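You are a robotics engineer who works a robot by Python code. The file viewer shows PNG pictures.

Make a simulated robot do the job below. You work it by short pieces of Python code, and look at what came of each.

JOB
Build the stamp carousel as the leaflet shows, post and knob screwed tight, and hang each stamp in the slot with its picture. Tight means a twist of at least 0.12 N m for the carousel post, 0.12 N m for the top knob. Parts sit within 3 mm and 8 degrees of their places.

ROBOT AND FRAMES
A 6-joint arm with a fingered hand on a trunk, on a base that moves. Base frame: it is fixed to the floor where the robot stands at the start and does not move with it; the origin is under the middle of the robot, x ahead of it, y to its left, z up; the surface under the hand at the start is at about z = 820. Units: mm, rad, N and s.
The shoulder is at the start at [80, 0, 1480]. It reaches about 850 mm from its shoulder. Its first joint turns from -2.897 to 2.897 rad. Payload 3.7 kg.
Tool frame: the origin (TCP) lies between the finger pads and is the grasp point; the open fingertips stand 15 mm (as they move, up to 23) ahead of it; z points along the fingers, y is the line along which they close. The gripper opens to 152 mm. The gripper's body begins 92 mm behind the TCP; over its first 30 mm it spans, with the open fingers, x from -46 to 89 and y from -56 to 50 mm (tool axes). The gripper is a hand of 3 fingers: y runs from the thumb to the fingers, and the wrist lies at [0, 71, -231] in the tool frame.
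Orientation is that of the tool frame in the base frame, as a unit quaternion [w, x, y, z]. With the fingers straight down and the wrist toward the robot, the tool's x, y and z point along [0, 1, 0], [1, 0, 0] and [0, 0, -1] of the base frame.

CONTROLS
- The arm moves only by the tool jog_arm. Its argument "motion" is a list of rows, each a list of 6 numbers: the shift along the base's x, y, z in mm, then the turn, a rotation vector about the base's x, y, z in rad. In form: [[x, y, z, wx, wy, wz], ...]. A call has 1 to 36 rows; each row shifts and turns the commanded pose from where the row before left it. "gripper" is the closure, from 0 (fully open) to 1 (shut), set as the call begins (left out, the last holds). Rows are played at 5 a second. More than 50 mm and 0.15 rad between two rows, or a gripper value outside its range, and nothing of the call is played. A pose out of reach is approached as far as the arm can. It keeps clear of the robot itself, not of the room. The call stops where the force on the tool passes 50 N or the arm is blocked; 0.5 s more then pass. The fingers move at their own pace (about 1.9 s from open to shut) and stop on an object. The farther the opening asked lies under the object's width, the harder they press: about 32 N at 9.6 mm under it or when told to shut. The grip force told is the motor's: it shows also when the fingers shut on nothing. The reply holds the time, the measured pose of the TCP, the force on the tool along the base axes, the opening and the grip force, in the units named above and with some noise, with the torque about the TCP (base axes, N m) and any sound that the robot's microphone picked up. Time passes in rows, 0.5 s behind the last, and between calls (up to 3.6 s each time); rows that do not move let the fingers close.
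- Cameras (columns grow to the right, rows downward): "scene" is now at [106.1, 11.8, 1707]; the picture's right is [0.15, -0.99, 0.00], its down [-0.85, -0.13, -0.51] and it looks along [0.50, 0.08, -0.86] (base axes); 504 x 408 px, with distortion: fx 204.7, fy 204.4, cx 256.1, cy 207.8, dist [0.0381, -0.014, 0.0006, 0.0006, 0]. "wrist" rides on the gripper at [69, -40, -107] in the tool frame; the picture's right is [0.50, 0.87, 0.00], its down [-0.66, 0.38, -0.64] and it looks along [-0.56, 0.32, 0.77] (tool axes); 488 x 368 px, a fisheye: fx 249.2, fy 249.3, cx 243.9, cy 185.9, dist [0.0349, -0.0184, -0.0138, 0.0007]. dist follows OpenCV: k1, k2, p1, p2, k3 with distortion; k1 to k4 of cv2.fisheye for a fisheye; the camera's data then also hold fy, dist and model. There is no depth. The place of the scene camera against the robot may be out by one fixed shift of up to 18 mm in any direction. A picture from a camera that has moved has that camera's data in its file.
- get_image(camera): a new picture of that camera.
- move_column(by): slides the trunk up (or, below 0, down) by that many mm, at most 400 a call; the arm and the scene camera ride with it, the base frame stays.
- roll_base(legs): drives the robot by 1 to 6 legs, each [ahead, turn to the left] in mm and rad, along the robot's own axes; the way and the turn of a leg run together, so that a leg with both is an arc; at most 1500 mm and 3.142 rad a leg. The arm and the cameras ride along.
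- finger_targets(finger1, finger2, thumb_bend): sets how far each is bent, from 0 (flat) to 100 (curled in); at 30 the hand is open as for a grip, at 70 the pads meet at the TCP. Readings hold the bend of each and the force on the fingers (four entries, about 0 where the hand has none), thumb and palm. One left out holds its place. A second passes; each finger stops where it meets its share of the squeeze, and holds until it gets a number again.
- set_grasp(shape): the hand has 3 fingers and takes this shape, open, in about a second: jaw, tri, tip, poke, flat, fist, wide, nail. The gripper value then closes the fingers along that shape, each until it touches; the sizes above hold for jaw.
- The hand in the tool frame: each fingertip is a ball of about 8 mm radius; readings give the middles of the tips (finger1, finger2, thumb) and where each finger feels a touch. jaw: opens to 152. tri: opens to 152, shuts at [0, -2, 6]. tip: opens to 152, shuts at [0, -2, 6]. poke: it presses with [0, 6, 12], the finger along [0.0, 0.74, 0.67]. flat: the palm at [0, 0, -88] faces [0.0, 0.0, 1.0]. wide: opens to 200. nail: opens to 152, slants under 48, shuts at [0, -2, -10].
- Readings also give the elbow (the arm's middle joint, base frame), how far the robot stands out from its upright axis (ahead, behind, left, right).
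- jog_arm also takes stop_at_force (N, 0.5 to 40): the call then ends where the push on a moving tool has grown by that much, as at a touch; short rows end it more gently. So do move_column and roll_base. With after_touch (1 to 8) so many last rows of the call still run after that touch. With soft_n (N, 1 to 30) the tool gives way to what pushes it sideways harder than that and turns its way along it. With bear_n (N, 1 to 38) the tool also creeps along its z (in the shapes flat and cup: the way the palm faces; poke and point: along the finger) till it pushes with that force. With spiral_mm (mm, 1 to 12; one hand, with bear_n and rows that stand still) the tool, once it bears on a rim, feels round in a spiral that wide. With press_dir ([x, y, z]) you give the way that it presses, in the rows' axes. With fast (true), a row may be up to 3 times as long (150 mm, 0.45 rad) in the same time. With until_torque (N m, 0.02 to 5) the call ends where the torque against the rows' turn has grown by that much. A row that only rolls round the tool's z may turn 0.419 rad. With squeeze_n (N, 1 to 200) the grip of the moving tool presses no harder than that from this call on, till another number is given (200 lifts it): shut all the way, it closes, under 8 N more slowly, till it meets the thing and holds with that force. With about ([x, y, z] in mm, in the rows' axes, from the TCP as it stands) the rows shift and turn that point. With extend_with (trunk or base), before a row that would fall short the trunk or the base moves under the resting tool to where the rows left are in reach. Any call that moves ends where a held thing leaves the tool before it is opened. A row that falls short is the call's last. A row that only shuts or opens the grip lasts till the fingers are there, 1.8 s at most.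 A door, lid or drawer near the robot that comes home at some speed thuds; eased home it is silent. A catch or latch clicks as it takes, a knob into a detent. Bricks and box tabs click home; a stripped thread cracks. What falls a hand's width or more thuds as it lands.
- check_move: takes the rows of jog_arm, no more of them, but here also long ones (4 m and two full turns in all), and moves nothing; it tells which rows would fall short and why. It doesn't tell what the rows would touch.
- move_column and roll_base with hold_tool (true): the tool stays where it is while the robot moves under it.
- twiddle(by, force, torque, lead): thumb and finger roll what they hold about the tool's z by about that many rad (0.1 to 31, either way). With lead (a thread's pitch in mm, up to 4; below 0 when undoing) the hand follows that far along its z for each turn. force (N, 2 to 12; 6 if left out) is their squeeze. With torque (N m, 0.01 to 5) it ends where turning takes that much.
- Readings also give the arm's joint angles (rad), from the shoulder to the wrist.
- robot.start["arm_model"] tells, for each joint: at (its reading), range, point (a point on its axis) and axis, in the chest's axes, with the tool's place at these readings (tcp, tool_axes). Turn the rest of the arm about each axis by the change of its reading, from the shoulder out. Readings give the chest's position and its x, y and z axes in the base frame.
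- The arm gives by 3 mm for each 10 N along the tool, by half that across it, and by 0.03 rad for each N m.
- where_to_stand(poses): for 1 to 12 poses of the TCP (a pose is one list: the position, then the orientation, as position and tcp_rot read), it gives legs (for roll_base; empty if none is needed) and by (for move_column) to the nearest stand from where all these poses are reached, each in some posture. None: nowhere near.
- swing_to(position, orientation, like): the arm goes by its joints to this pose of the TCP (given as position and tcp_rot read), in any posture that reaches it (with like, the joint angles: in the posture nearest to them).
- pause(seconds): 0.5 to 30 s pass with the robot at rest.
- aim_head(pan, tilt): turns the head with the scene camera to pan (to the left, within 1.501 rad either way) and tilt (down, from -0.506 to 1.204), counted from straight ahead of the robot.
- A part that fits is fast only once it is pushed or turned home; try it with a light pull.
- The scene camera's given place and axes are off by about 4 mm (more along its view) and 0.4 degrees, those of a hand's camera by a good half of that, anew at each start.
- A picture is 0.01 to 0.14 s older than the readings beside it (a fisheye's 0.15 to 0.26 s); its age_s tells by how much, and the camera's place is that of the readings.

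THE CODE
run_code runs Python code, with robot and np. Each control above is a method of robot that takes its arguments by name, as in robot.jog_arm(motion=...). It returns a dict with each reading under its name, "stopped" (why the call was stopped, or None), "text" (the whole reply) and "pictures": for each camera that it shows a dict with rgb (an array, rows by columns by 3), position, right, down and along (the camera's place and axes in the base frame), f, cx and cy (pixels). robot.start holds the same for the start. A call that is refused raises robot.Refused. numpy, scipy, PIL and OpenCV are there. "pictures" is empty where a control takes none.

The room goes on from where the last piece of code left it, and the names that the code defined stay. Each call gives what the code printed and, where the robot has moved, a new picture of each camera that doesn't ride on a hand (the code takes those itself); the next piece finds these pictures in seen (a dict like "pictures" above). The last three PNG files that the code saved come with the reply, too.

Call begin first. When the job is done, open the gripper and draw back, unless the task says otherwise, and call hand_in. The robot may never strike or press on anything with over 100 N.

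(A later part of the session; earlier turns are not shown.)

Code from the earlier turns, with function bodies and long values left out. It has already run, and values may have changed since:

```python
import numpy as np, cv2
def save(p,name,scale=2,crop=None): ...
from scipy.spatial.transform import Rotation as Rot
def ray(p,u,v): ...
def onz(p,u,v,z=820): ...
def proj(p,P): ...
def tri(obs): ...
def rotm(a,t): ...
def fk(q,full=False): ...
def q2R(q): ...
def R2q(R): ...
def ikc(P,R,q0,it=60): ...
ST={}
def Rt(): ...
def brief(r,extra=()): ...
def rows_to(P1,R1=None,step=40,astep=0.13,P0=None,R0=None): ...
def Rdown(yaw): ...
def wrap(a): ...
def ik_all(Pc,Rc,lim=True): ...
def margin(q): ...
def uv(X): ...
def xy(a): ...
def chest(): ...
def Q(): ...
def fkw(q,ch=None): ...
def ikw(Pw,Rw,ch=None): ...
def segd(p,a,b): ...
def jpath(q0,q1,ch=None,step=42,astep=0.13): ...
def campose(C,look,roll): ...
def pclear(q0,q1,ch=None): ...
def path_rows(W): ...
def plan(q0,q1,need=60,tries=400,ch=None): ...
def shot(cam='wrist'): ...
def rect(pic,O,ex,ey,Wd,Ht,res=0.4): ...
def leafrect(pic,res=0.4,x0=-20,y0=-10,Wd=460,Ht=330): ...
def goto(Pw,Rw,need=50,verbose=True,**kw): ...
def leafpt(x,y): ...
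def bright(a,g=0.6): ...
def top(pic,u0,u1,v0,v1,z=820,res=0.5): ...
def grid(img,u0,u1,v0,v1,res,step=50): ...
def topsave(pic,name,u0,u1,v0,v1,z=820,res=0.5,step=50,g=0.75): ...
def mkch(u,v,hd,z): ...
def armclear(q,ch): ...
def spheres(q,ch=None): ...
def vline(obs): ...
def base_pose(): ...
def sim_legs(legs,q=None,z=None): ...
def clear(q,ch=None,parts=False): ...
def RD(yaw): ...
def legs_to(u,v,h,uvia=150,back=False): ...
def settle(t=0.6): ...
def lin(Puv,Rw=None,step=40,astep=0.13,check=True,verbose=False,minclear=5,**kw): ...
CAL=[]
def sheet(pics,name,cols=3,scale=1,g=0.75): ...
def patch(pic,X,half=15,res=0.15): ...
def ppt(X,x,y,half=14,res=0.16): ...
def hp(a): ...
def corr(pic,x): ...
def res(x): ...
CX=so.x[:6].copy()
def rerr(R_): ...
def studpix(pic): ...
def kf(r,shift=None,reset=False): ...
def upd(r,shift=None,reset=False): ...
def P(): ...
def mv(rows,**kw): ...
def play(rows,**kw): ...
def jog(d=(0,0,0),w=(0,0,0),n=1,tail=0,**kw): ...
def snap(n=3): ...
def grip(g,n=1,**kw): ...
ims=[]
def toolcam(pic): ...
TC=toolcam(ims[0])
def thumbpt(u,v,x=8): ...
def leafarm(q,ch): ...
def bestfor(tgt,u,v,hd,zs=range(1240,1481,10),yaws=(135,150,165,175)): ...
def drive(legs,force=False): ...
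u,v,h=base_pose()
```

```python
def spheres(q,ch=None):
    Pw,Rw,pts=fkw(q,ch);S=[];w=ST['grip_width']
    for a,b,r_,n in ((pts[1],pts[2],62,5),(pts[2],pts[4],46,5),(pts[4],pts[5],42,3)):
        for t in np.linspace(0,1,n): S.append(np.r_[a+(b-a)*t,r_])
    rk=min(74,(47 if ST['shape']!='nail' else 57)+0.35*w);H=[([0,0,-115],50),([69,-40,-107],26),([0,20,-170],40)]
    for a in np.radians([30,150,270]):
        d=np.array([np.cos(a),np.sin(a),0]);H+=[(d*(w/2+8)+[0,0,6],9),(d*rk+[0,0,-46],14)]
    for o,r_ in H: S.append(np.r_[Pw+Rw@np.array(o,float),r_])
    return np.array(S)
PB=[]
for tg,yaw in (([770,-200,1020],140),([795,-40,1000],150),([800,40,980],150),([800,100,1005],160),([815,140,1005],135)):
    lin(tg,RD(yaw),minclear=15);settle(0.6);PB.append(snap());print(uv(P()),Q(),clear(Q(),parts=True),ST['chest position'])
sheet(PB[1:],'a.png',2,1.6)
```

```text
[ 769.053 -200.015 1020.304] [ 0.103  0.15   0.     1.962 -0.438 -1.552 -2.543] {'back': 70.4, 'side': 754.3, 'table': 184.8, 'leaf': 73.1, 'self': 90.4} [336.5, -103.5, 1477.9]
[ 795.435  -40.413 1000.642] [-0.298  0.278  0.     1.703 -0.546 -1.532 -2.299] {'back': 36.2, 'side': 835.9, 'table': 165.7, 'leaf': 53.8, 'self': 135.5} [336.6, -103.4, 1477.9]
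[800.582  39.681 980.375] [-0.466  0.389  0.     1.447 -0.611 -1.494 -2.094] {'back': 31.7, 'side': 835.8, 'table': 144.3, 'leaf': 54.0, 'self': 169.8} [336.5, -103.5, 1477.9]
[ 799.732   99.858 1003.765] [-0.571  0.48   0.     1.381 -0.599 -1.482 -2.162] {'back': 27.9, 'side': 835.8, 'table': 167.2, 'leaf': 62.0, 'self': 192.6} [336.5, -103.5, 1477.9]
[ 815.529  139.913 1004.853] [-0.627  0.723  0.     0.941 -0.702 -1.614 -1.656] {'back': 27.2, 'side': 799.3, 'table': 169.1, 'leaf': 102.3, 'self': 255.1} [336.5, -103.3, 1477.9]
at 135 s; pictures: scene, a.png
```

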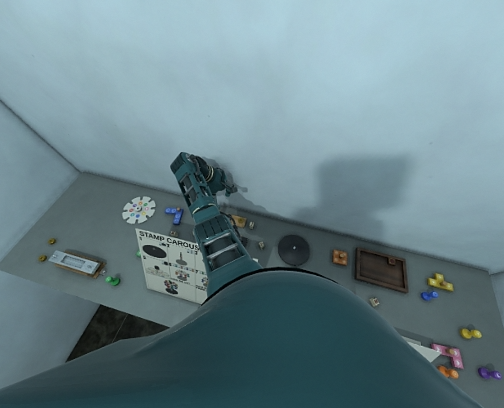

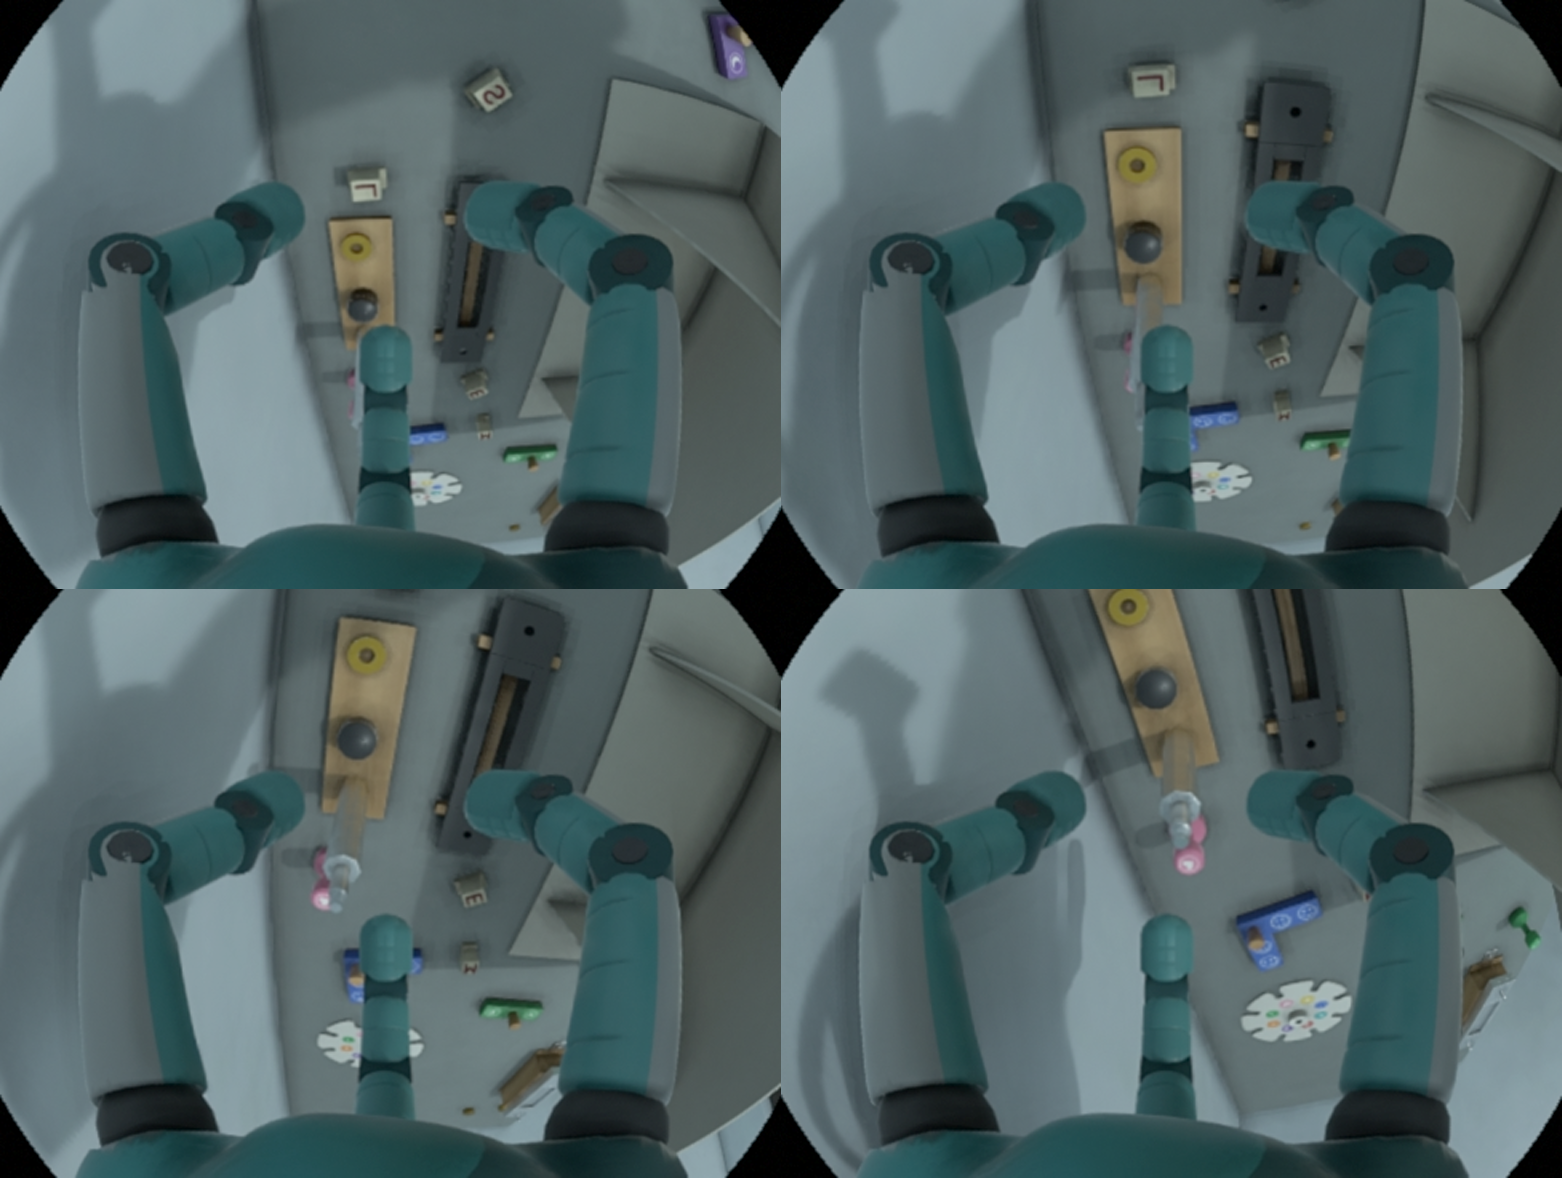

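```python
for tg,yaw in (([780,130,1000],115),([770,90,985],125)):
    lin(tg,RD(yaw),minclear=15);settle(0.6);PB.append(snap());print(uv(P()),Q(),clear(Q(),parts=True),ST['chest position'])
def zoom(pic,X,half=30,scale=8,g=0.8,marks=()):
    c=proj(pic,X) if len(X)==3 else np.array(X);x0,y0=int(round(c[0]))-half,int(round(c[1]))-half
    M=np.array([[1/scale,0,x0],[0,1/scale,y0]],float)
    im=bright(cv2.warpAffine(pic['rgb'],M,(2*half*scale,2*half*scale),flags=cv2.INTER_CUBIC|cv2.WARP_INVERSE_MAP),g)
    for t in range(0,2*half+1):
        if (x0+t)%10==0: cv2.line(im,(t*scale,0),(t*scale,8),(255,255,0),1);cv2.putText(im,str(x0+t),(t*scale-12,20),0,0.4,(255,255,0),1)
        if (y0+t)%10==0: cv2.line(im,(0,t*scale),(8,t*scale),(255,255,0),1);cv2.putText(im,str(y0+t),(10,t*scale+4),0,0.4,(255,255,0),1)
    for m in marks:
        pts=(proj(pic,np.atleast_2d(m))-[x0,y0])*scale
        if len(pts)==1: cv2.drawMarker(im,tuple(int(round(a)) for a in pts[0]),(255,0,0),cv2.MARKER_CROSS,9,1)
        else:
            for a in pts: cv2.circle(im,(int(round(a[0])),int(round(a[1]))),1,(255,0,0),-1)
    return im
def circ(c,r_,n=24):
    t=np.linspace(0,2*np.pi,n,endpoint=False);return xy(np.array(c)+r_*np.c_[np.cos(t),np.sin(t),0*t])
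sheet([zoom(PB[i],xy([820,152,925]),40,8) for i in (3,4,5,6)],'a.png',2,g=1)
```

```text
[780.426 130.045 999.793] [-0.651  0.689  0.     0.99  -0.686 -1.866 -1.375] {'back': 71.4, 'side': 795.9, 'table': 164.3, 'leaf': 95.4, 'self': 246.2} [336.5, -103.3, 1477.9]
[767.331  86.27  985.5  ] [-0.614  0.504  0.     1.271 -0.721 -1.81  -1.607] {'back': 85.8, 'side': 836.1, 'table': 150.5, 'leaf': 67.6, 'self': 199.1} [335.5, -103.4, 1479.0]
at 138 s; pictures: scene, a.png
```

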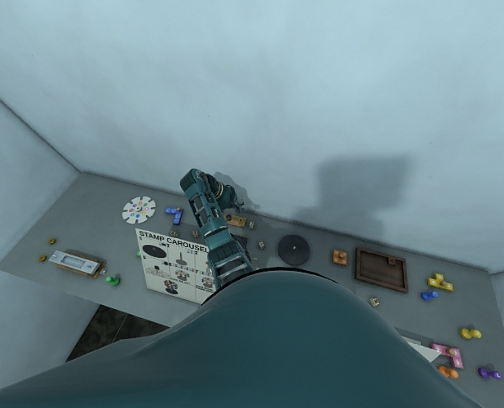

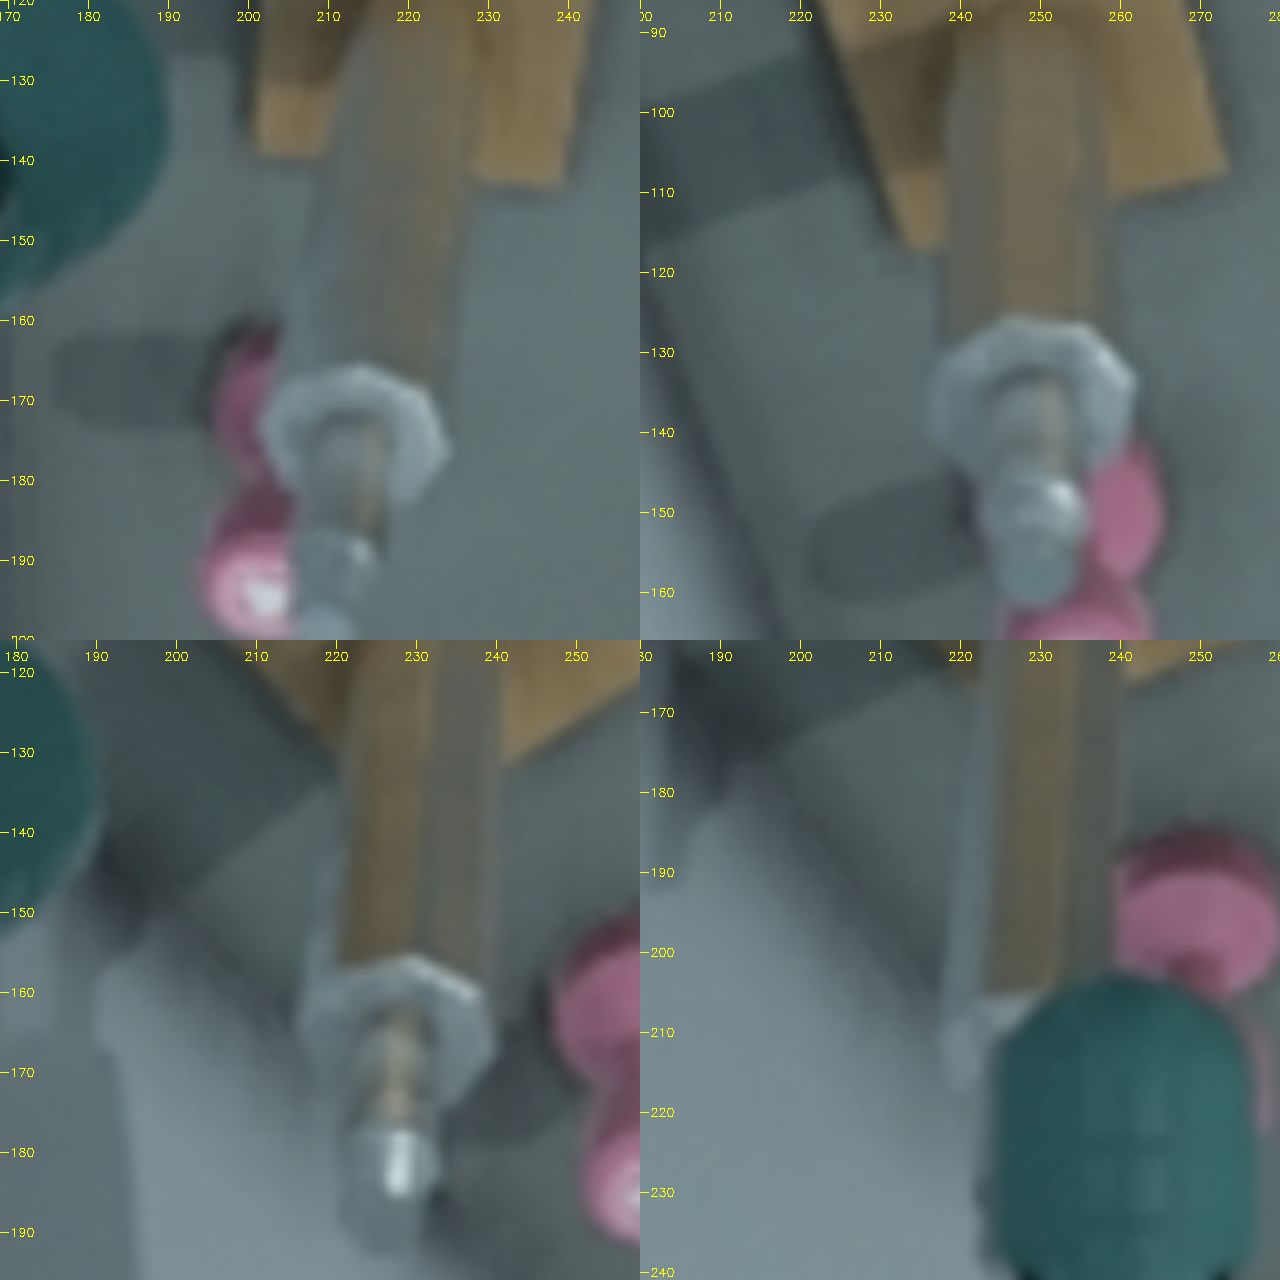

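```python
Xs,e=tri([(PB[3],213.3,175.3),(PB[4],249,136.5),(PB[5],227.7,165.5)]);print('shoulder',uv(Xs),e)
Xt,e=tri([(PB[3],209.3,199.5),(PB[4],249.2,157.5),(PB[5],226.5,188.5)]);print('tip',uv(Xt),e)
Xw,e=tri([(PB[1],356/1.6,247/1.6),(PB[2],(1137-781)/1.6,165/1.6),(PB[3],366/1.6,(655-589)/1.6),(PB[4],(1129-781)/1.6,(606-589)/1.6)]);print('washer',uv(Xw),e)
Xk,e=tri([(PB[1],363/1.6,306/1.6),(PB[2],(1143-781)/1.6,244/1.6),(PB[3],356/1.6,(739-589)/1.6),(PB[4],(1156-781)/1.6,(688-589)/1.6)]);print('knob',uv(Xk),e)
s_=uv(Xs);t_=uv(Xt)
sheet([zoom(PB[i],xy([820,152,905]),60,6,marks=[circ(s_,9.5),circ(t_,4),circ([s_[0],s_[1],830],9.5)]) for i in (3,4,5,6)],'a.png',2,g=1)
sheet([zoom(PB[i],(Xw+Xk)/2,50,7,marks=[circ(uv(Xw),12),circ(uv(Xk),11)]) for i in (1,2,3,6)],'b.png',2,g=1)
```

```text
shoulder [813.916 158.039 936.812] [array([ 0.9, -0.9]), array([-0.1,  1.3]), array([-0.4,  0.1])]
tip [814.098 158.889 966.302] [array([ 1.2, -2. ]), array([0.3, 1.9]), array([-0.6,  0.9])]
washer [820.651  57.487 833.504] [array([1.1, 0.1]), array([-0.9, -0.1]), array([ 0.7, -0.4]), array([-0.8,  0.7])]
knob [817.835 116.191 840.115] [array([0.3, 0.2]), array([-0.9, -0.2]), array([ 1. , -0.6]), array([-0.1,  0.8])]
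at 138 s; pictures: a.png, b.png
```

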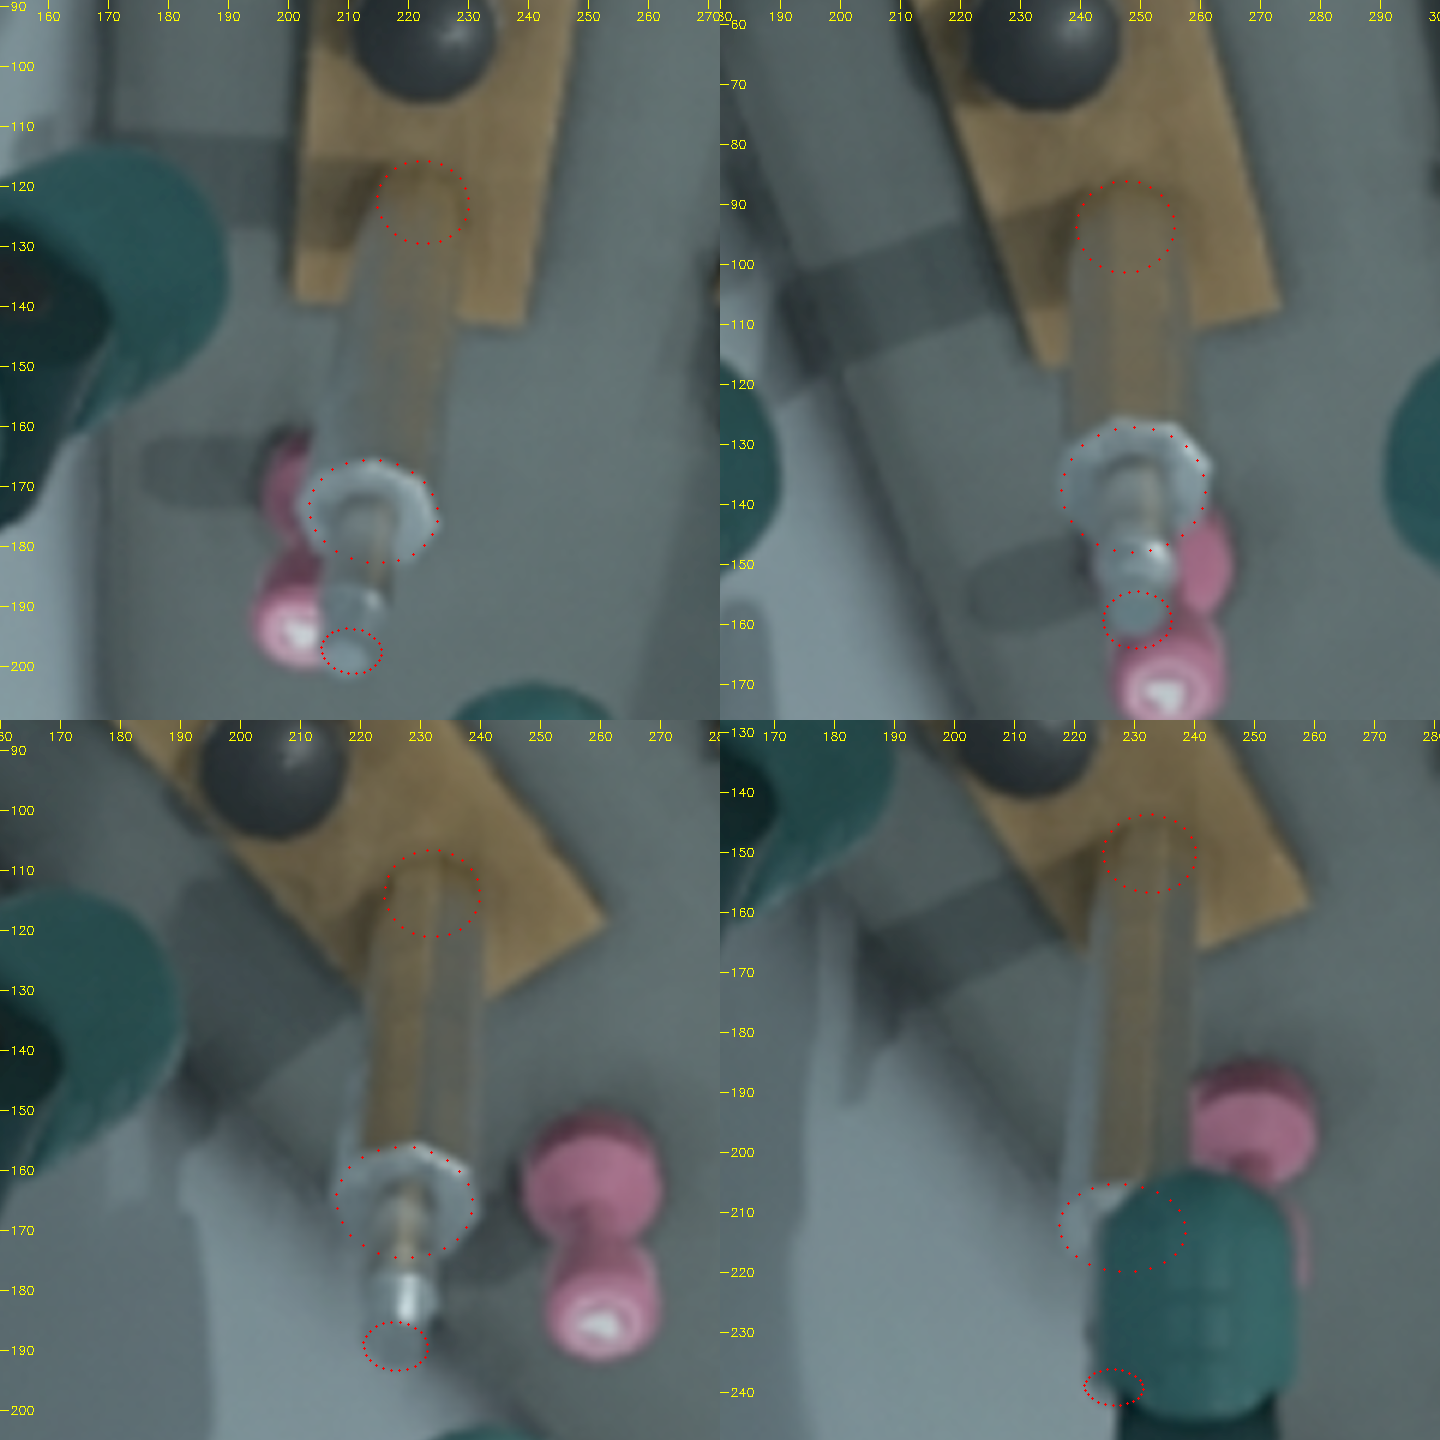

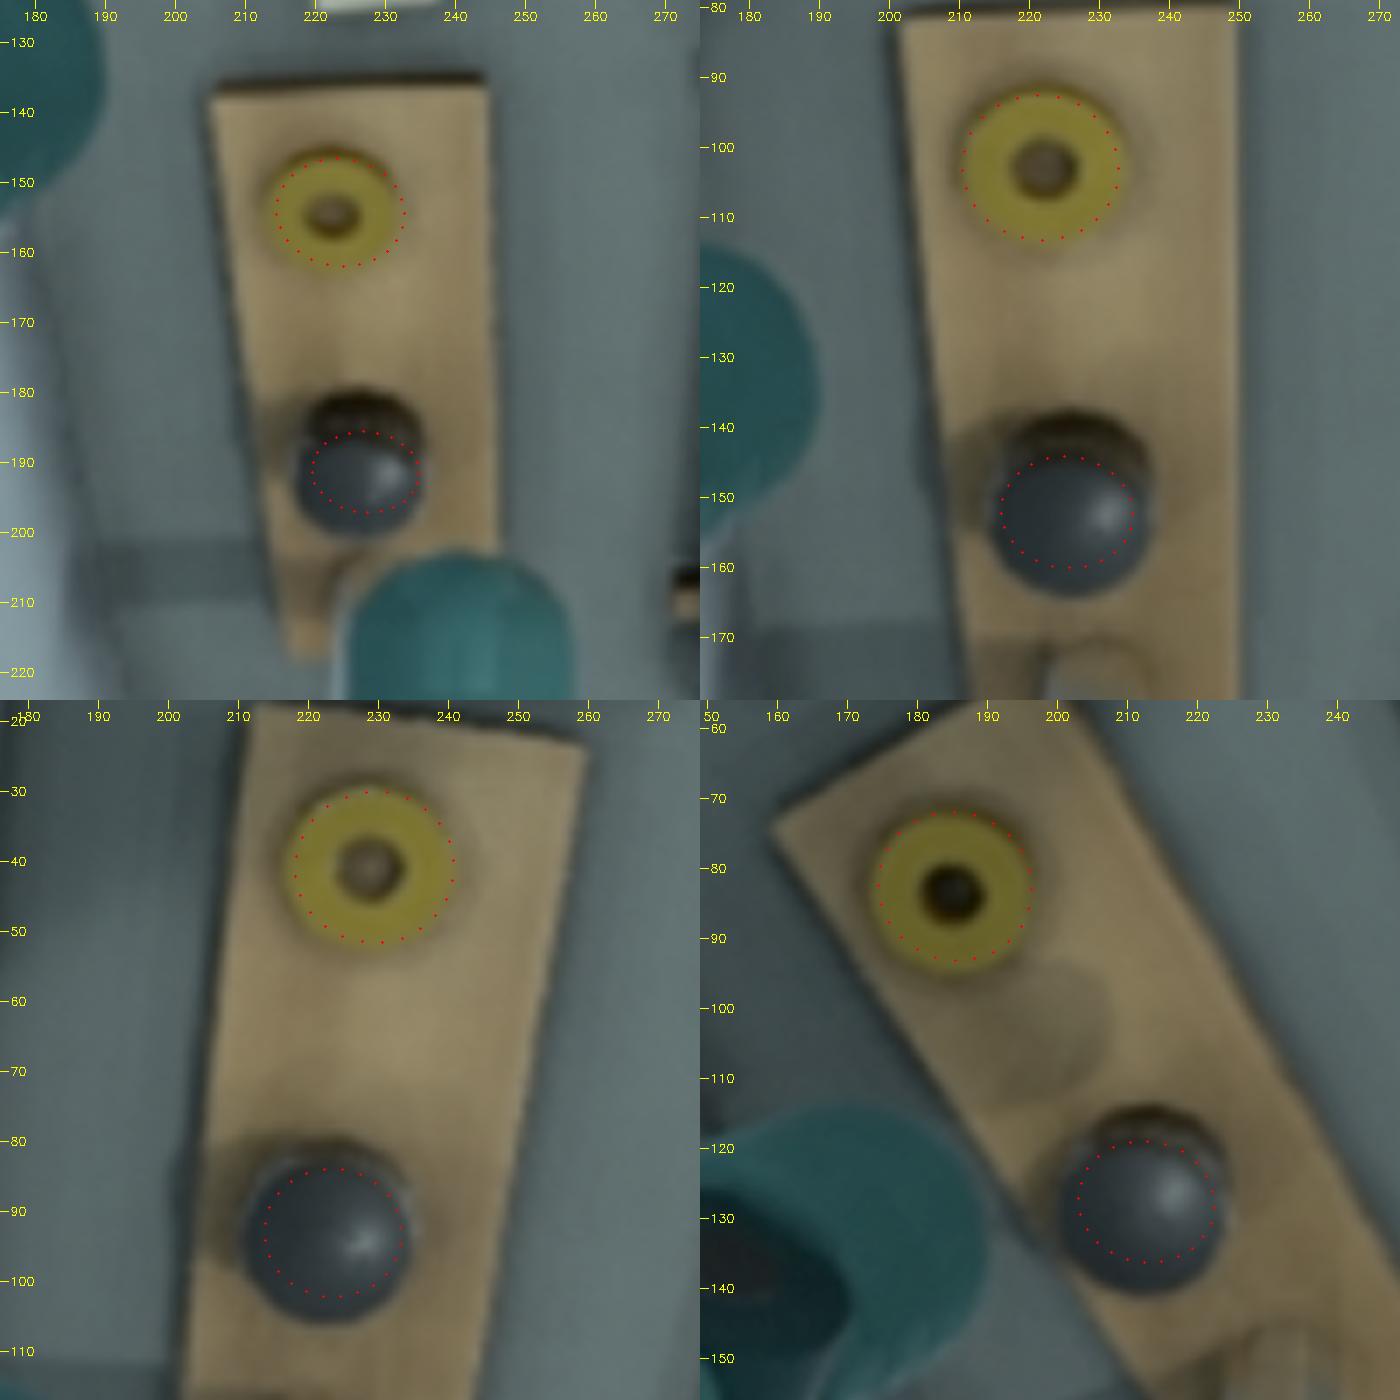

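```python
def opts(tg,yaws,zs=(1480,1460,1440,1420,1400)):
    c,Rc=chest()
    for yaw in yaws:
        o=[]
        for z in zs:
            ch=(np.array([c[0],c[1],z]),Rc)
            S=[q for q in ikw(xy(tg),RD(yaw),ch) if abs(q[0])<2 and q[5]<0]
            if S:
                q=max(S,key=margin);cl=clear(q,ch,True);o.append('%d: m%.2f q4 %.2f q7 %.1f leaf %d back %d'%(z,margin(q),q[3],q[6],cl['leaf'],cl['back']))
        print(tg,yaw,' | '.join(o))
grip(1-36/152)
opts([816,158,903],(120,135,150,165))
opts([752,-215,940],(120,135,150))
```

```text
[816, 158, 903] 120 
[816, 158, 903] 135 1420: m0.44 q4 0.47 q7 -1.4 leaf 82 back 32 | 1400: m0.52 q4 0.66 q7 -1.5 leaf 48 back 32
[816, 158, 903] 150 1440: m0.57 q4 0.60 q7 -1.7 leaf 73 back 23 | 1420: m0.68 q4 0.76 q7 -1.7 leaf 47 back 23 | 1400: m0.61 q4 0.87 q7 -1.8 leaf 24 back 23
[816, 158, 903] 165 1480: m0.39 q4 0.42 q7 -1.8 leaf 90 back 17 | 1460: m0.63 q4 0.67 q7 -1.9 leaf 70 back 17 | 1440: m0.78 q4 0.81 q7 -2.0 leaf 51 back 17 | 1420: m0.78 q4 0.92 q7 -2.0 leaf 31 back 17 | 1400: m0.72 q4 1.01 q7 -2.1 leaf 11 back 17
[752, -215, 940] 120 1480: m0.56 q4 1.71 q7 -2.1 leaf 45 back 103 | 1460: m0.50 q4 1.77 q7 -2.1 leaf 37 back 103 | 1440: m0.44 q4 1.83 q7 -2.2 leaf 29 back 103 | 1420: m0.37 q4 1.89 q7 -2.2 leaf 22 back 103 | 1400: m0.31 q4 1.95 q7 -2.3 leaf 17 back 103
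[752, -215, 940] 135 1480: m0.64 q4 1.76 q7 -2.4 leaf 49 back 96 | 1460: m0.61 q4 1.83 q7 -2.4 leaf 42 back 96 | 1440: m0.57 q4 1.89 q7 -2.4 leaf 34 back 96 | 1420: m0.50 q4 1.95 q7 -2.5 leaf 28 back 96 | 1400: m0.43 q4 2.00 q7 -2.5 leaf 22 back 96
[752, -215, 940] 150 1480: m0.35 q4 1.80 q7 -2.7 leaf 57 back 87 | 1460: m0.32 q4 1.86 q7 -2.7 leaf 49 back 87 | 1440: m0.30 q4 1.92 q7 -2.7 leaf 43 back 87 | 1420: m0.28 q4 1.98 q7 -2.7 leaf 37 back 87 | 1400: m0.25 q4 2.04 q7 -2.7 leaf 31 back 87
at 140 s; pictures: scene
```

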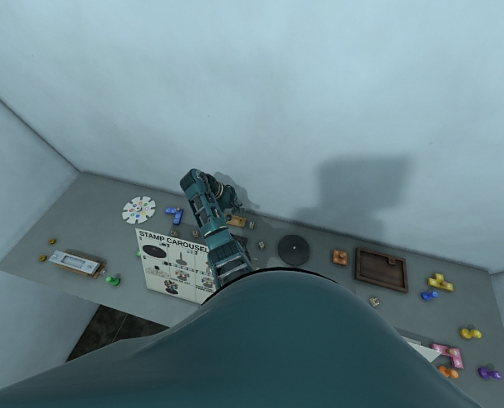

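```python
lin([790,120,1005],RD(145),minclear=12)
lin([815,158,1000],RD(162),minclear=10);settle();PB.append(snap())
lin([815,158,978],RD(162),minclear=10);settle();PB.append(snap())
print(uv(P()),rerr(RD(162)),Q())
sheet([zoom(PB[i],xy([815,158,920]),60,6,marks=[circ(s_,9.5),circ(t_,4),circ([s_[0],s_[1],826],9.5)]) for i in (-2,-1)],'a.png',2,g=1)
```

```text
[814.6   158.071 977.211] [-0.001  0.002  0.001] [-0.635  0.641  0.     0.991 -0.623 -1.307 -2.005]
at 144 s; pictures: scene, a.png
```

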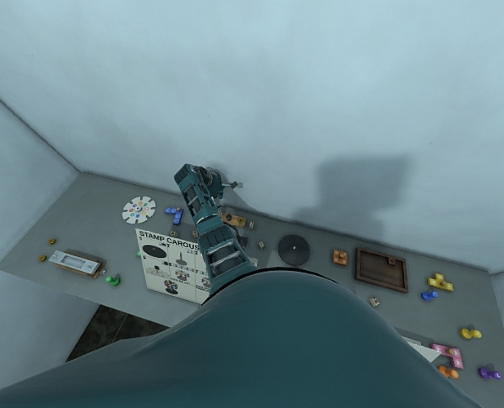

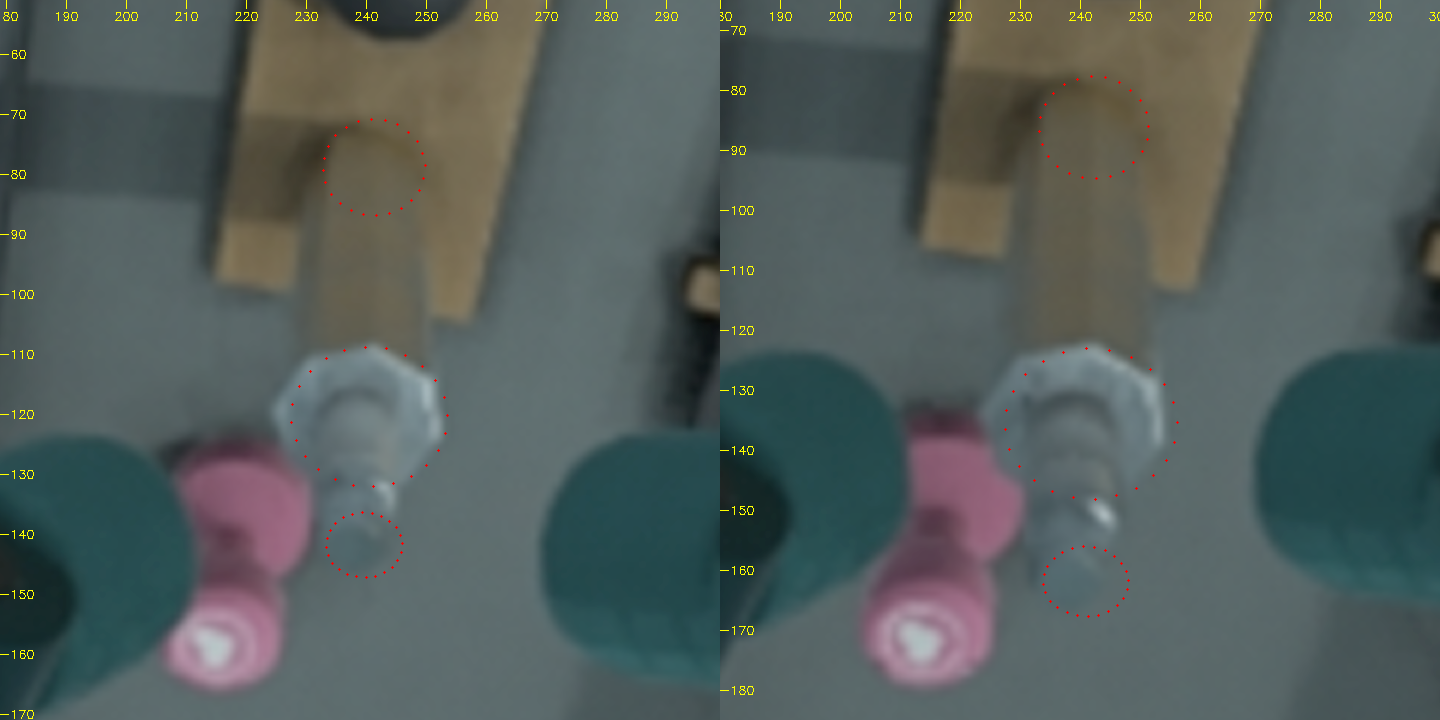

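```python
Xs,e=tri([(PB[3],213.3,175.3),(PB[4],249,136.5),(PB[5],227.7,165.5),(PB[7],238.6,120.5),(PB[8],239.2,135)]);print('shoulder',uv(Xs),e)
lin([815.8,158.6,978],RD(162),minclear=10)
r=lin([815.8,158.6,913],RD(162),step=10,minclear=10,stop_at_force=4);brief(r,['chest position'])
settle();w=snap();print(uv(P()),rerr(RD(162)))
save(bright(w['rgb'],0.8),'w.png',3,(120,60,360,300))
```

```text
shoulder [814.74  159.291 934.521] [array([ 0. , -1.5]), array([-0.8,  1.5]), array([-0.2, -0. ]), array([0.5, 0.2]), array([1. , 0.7])]
t 147.3 pos [765.0, 326.4, 912.0] F [0.8, -0.5, -0.8] T [-0.01, 0.01, -0.01] w 36.6 gf 0.0 q [-0.635, 0.737, 0.0, 0.555, -0.719, -1.037, -1.772]   ('chest position', [335.6, -103.4, 1479.0])
[816.008 158.663 912.667] [ 0.003 -0.005 -0.   ]
at 148 s; pictures: scene, w.png
```

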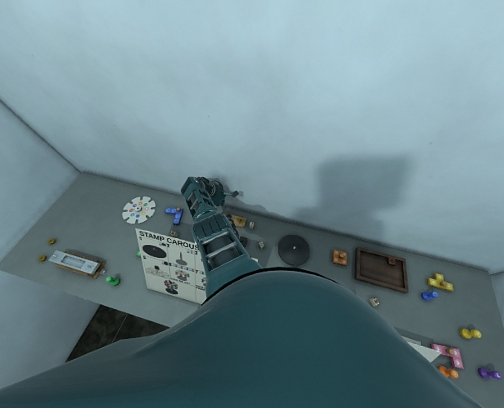

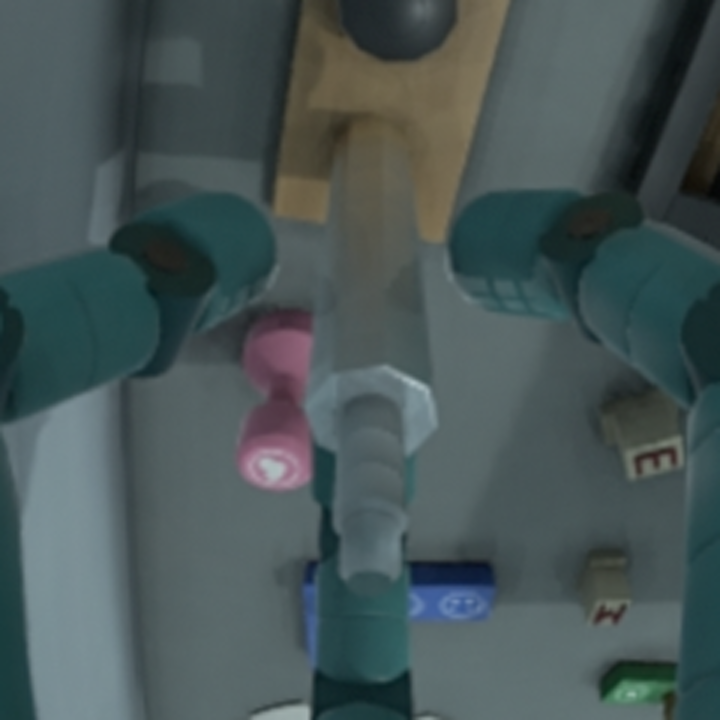

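```python
Xp=onz(w,243.7,197.7,935);print(uv(Xp),uv(Xp-P()))
d=uv(Xp-P());d[2]=0
jog(d);settle(0.5)
r=grip(1.0,3,squeeze_n=8);brief(r,['fingertips','finger forces'])
r=settle(1.0);print(r['text'])
w=snap();save(bright(w['rgb'],0.8),'w.png',3,(120,60,360,300))
```

```text
[815.198 158.155 935.   ] [-0.81  -0.509 22.333]
t 150.4 pos [765.1, 326.0, 913.8] F [-0.1, 0.2, -0.2] T [-0.01, 0.03, 0.06] w 18.2 gf 8.1 q [-0.637, 0.726, 0.0, 0.576, -0.716, -1.045, -1.777]   ('fingertips', [[14.8, 7.6, 6.1], [-14.3, 8.2, 5.6], [-0.3, -15.0, 5.8]]) ('finger forces', [6.5, 7.0, 0.1, 0.0, 7.0, 0.0])
time_s: 151.4
position: [765.1, 326.0, 914.0]
tcp_rot: [0.003, -0.67, 0.743, 0.0]
force: [-0.4, 0.2, -0.7]
mean force: [0.05, -0.23, -0.17]
torque: [0.03, 0.0, 0.0]
grip_width: 18.1
grip_force: 7.7
shape: tip
bend: [66.0, 66.0, 65.0]
finger forces: [6.5, 7.1, 0.0, 0.0, 6.9, 0.1]
fingertips: [[14.8, 7.6, 6.1], [-14.3, 8.2, 5.6], [-0.3, -15.0, 5.8]]
touch: [[8.0, 6.2, 5.8], [-9.0, 5.5, 5.6], [0.4, -8.0, 5.4]]
joint angles: [-0.637, 0.728, 0.0, 0.574, -0.716, -1.045, -1.777]
elbow: [556.7, 132.2, 1246.9]
trunk travel left (down, up): [-839.0, 1.0]
robot x, y, heading: [338.3, -104.8, 0.33]
stands out: [605.0, 268.0, 353.0, 304.0]
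chest position: [335.6, -103.4, 1479.0]
chest axes: [[0.9448, 0.3277, -0.0002], [-0.3277, 0.9448, -0.0002], [0.0001, 0.0002, 1.0]]
head pan, tilt: [0.152, 1.038]
at 151 s; pictures: scene, w.png
```

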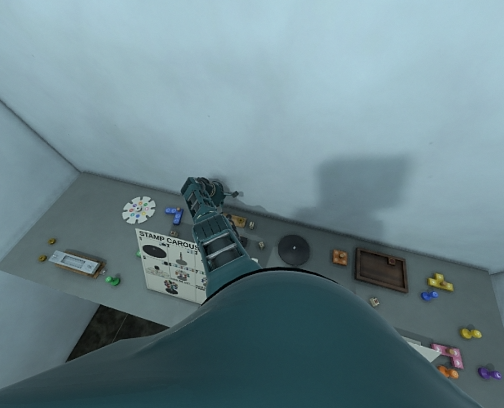

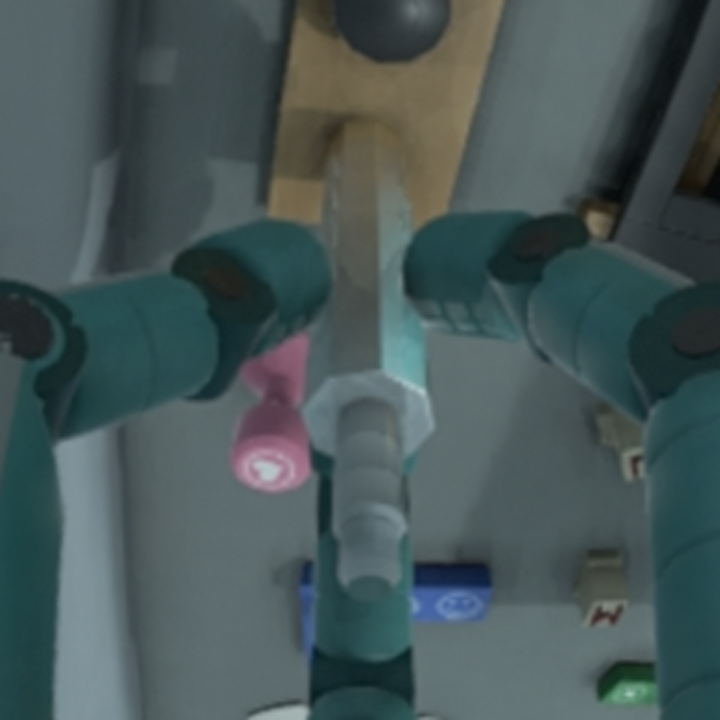

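```python
r=grip(1.0,2,squeeze_n=16);brief(r,['fingertips'])
wg=snap();PG=uv(P())
for dz in (5,10,15,20):
    r=jog([0,0,dz],n=max(1,dz//5),tail=3,stop_at_force=8);brief(r,['mean force'])
    if r['stopped']: break
w=snap();print(uv(P()))
sheet([wg['rgb'][60:300,120:360],w['rgb'][60:300,120:360]],'a.png',2,3)
```

```text
t 151.9 pos [765.1, 326.1, 914.0] F [0.4, -0.5, -0.3] T [-0.01, 0.02, 0.01] w 18.7 gf 15.8 q [-0.637, 0.728, 0.0, 0.574, -0.716, -1.045, -1.777]   ('fingertips', [[13.6, 8.3, 4.4], [-13.6, 8.7, 4.6], [0.3, -15.0, 5.5]])
t 152.9 pos [764.1, 326.3, 917.4] F [-0.4, 0.1, -1.0] T [0.0, -0.03, 0.03] w 18.7 gf 15.6 q [-0.639, 0.71, 0.0, 0.627, -0.703, -1.072, -1.801]   ('mean force', [0.64, -0.19, -1.24])
t 154.4 pos [763.9, 325.4, 927.5] F [-0.2, -0.5, -1.6] T [-0.03, 0.0, -0.05] w 18.7 gf 16.3 q [-0.637, 0.688, 0.0, 0.71, -0.682, -1.119, -1.847]   ('mean force', [-0.09, -0.46, -0.88])
t 155.8 pos [764.2, 326.8, 943.6] F [-0.4, -0.4, -0.1] T [0.01, 0.03, -0.01] w 18.7 gf 16.2 q [-0.637, 0.67, 0.0, 0.805, -0.661, -1.18, -1.901]   ('mean force', [-0.05, 0.15, -1.28])
t 157.4 pos [763.6, 325.3, 962.5] F [-0.1, -0.2, -0.9] T [0.0, 0.0, 0.0] w 18.7 gf 16.3 q [-0.635, 0.649, 0.0, 0.923, -0.639, -1.255, -1.963]   ('mean force', [0.04, 0.19, -0.85])
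[815.309 158.475 962.907]
at 157 s; pictures: scene, a.png
```

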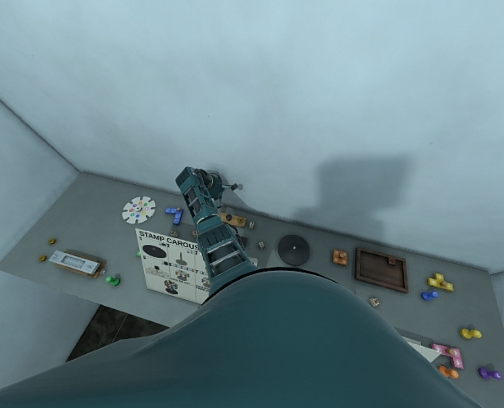

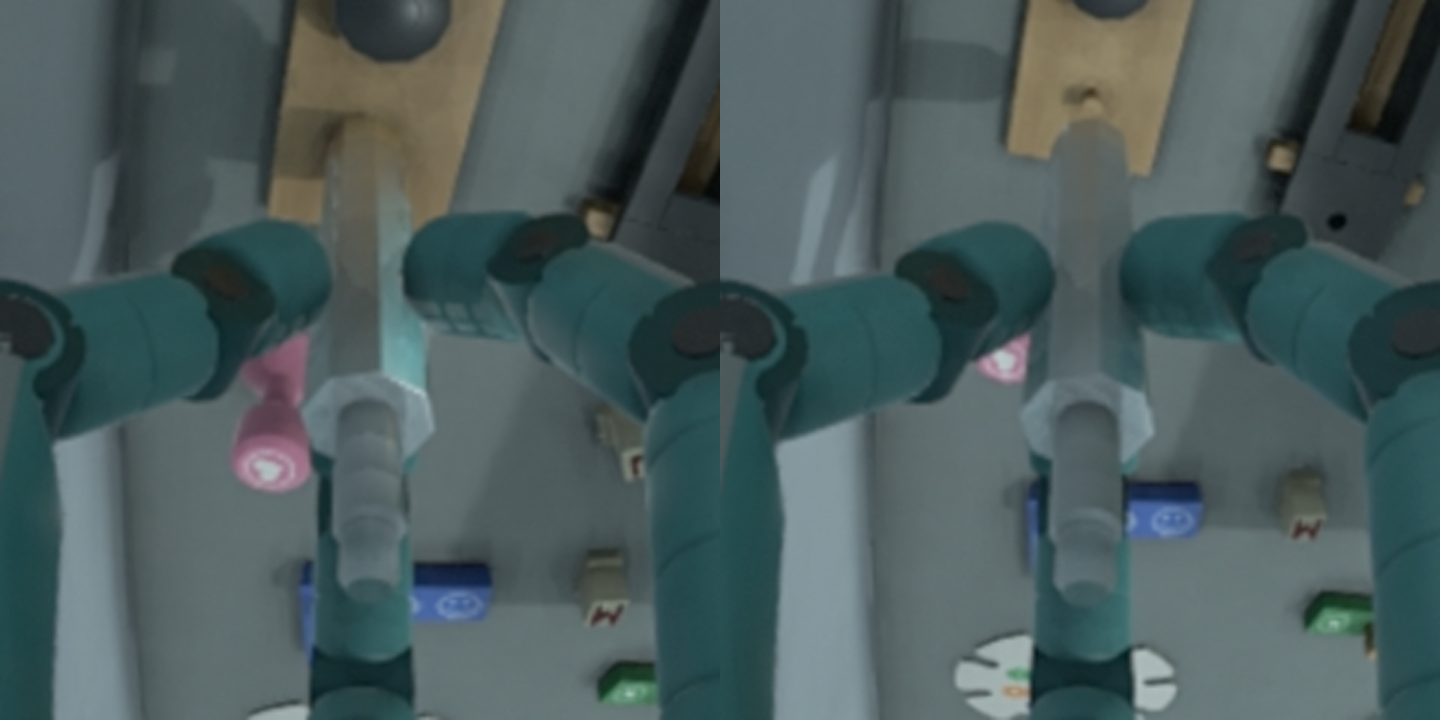

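```python
lin([805,150,1005],RD(160),minclear=10)
lin([785,-40,1005],RD(148),minclear=15)
lin([752,-214.6,990],RD(135),minclear=15);settle();A1=snap()
lin([752,-214.6,965],RD(135),minclear=15);settle();A2=snap()
print(uv(P()),rerr(RD(135)),Q())
stud=np.array([751.7,-214.6,857.4])
def tcirc(pic,z,r_,n=24,c=(0,0)):
    t=np.linspace(0,2*np.pi,n,endpoint=False);return pic['P']+np.c_[c[0]+r_*np.cos(t),c[1]+r_*np.sin(t),z+0*t]@pic['R'].T
sheet([zoom(a,(241,105),45,8,marks=[circ(stud,4),tcirc(a,87,9.3)]) for a in (A1,A2)],'a.png',2,g=1)
```

```text
[ 752.155 -214.512  965.447] [-0.005 -0.006 -0.002] [ 0.129  0.063  0.     1.852 -0.482 -1.395 -2.405]
at 163 s; pictures: scene, a.png
```

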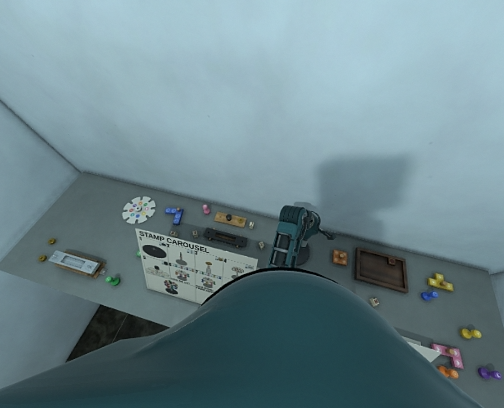

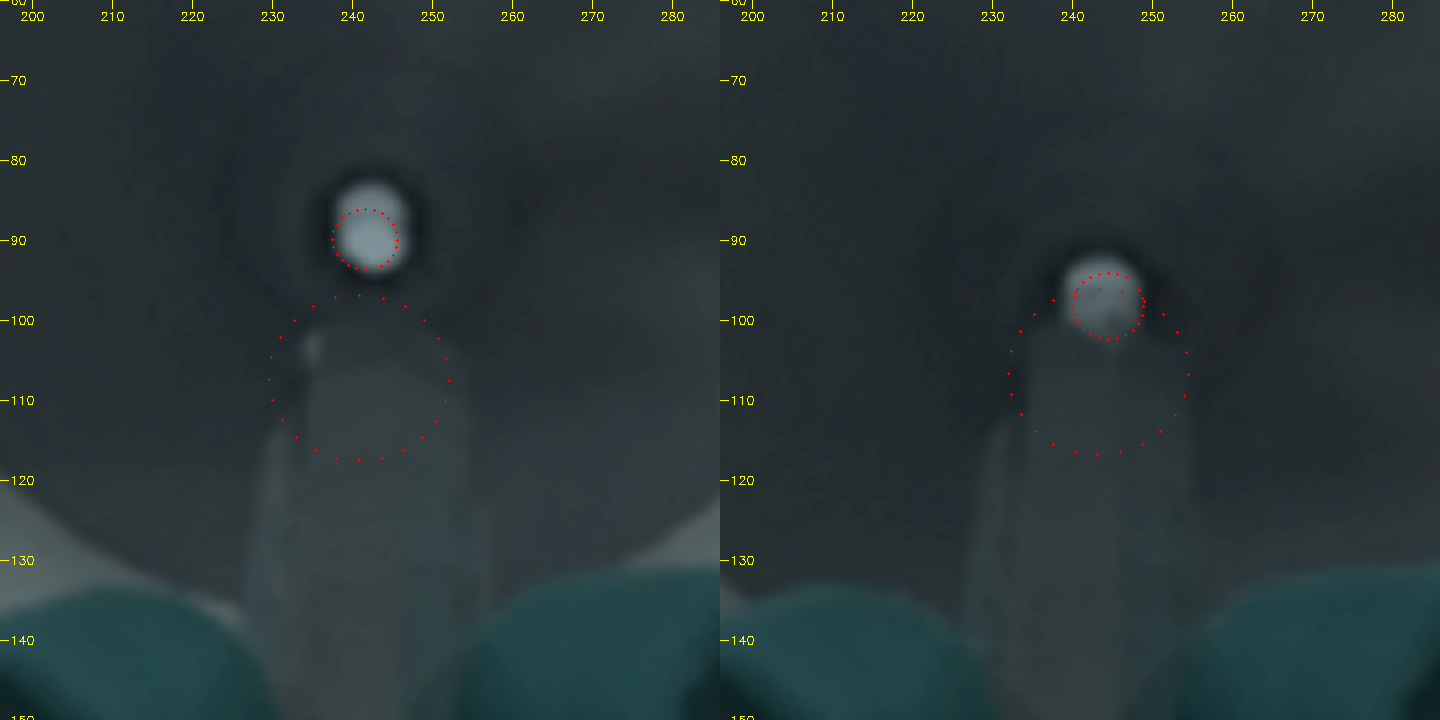

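```python
L=[];Rs=[]
for c in CAL:
    t=toolcam(c);L.append(t['position']);Rs.append(np.array([t['right'],t['down'],t['along']]).T)
for c in PB+[A1,A2]:
    c2=corr(c,-CX);t=toolcam(c2);L.append(t['position']);Rs.append(np.array([t['right'],t['down'],t['along']]).T)
L=np.array(L);Rm=Rot.from_matrix(Rs).mean()
print(L.round(1).T,L.mean(0),L.std(0));print((Rot.from_matrix(Rs)*Rm.inv()).as_rotvec().T.round(4));print(Rm.as_matrix())
```

```text
[[  67.8   67.    69.1   69.3   68.8   69.    67.1   68.    71.3   69.1   71.    68.7   70.5   69.5   68.2   69.5   70.    69.1   67.7]
 [ -38.9  -40.1  -39.7  -40.4  -40.4  -40.3  -40.6  -41.   -43.   -41.9  -39.9  -40.1  -40.4  -40.1  -39.3  -39.6  -40.4  -39.5  -41.4]
 [-106.  -106.2 -108.4 -105.9 -106.5 -106.5 -107.8 -105.4 -106.8 -107.6 -106.9 -108.1 -106.1 -107.  -107.6 -104.4 -105.6 -107.4 -108.1]] [  68.979  -40.354 -106.752] [1.156 0.931 1.029]
[[-0.001 -0.001  0.003  0.002 -0.001  0.001  0.    -0.002 -0.002 -0.002  0.001 -0.    -0.001  0.001  0.001 -0.002  0.001  0.002  0.   ]
 [-0.001  0.     0.002  0.     0.    -0.003 -0.001 -0.001  0.001  0.001 -0.    -0.    -0.002 -0.001  0.003 -0.    -0.001  0.001  0.001]
 [ 0.001 -0.001 -0.002  0.002 -0.001  0.002 -0.002 -0.001  0.    -0.001  0.001 -0.     0.001  0.    -0.     0.001  0.001  0.    -0.001]]
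[[ 0.5   -0.663 -0.557]
 [ 0.866  0.383  0.322]
 [-0.    -0.644  0.765]]
at 163 s; pictures: none, as the robot has not moved
```

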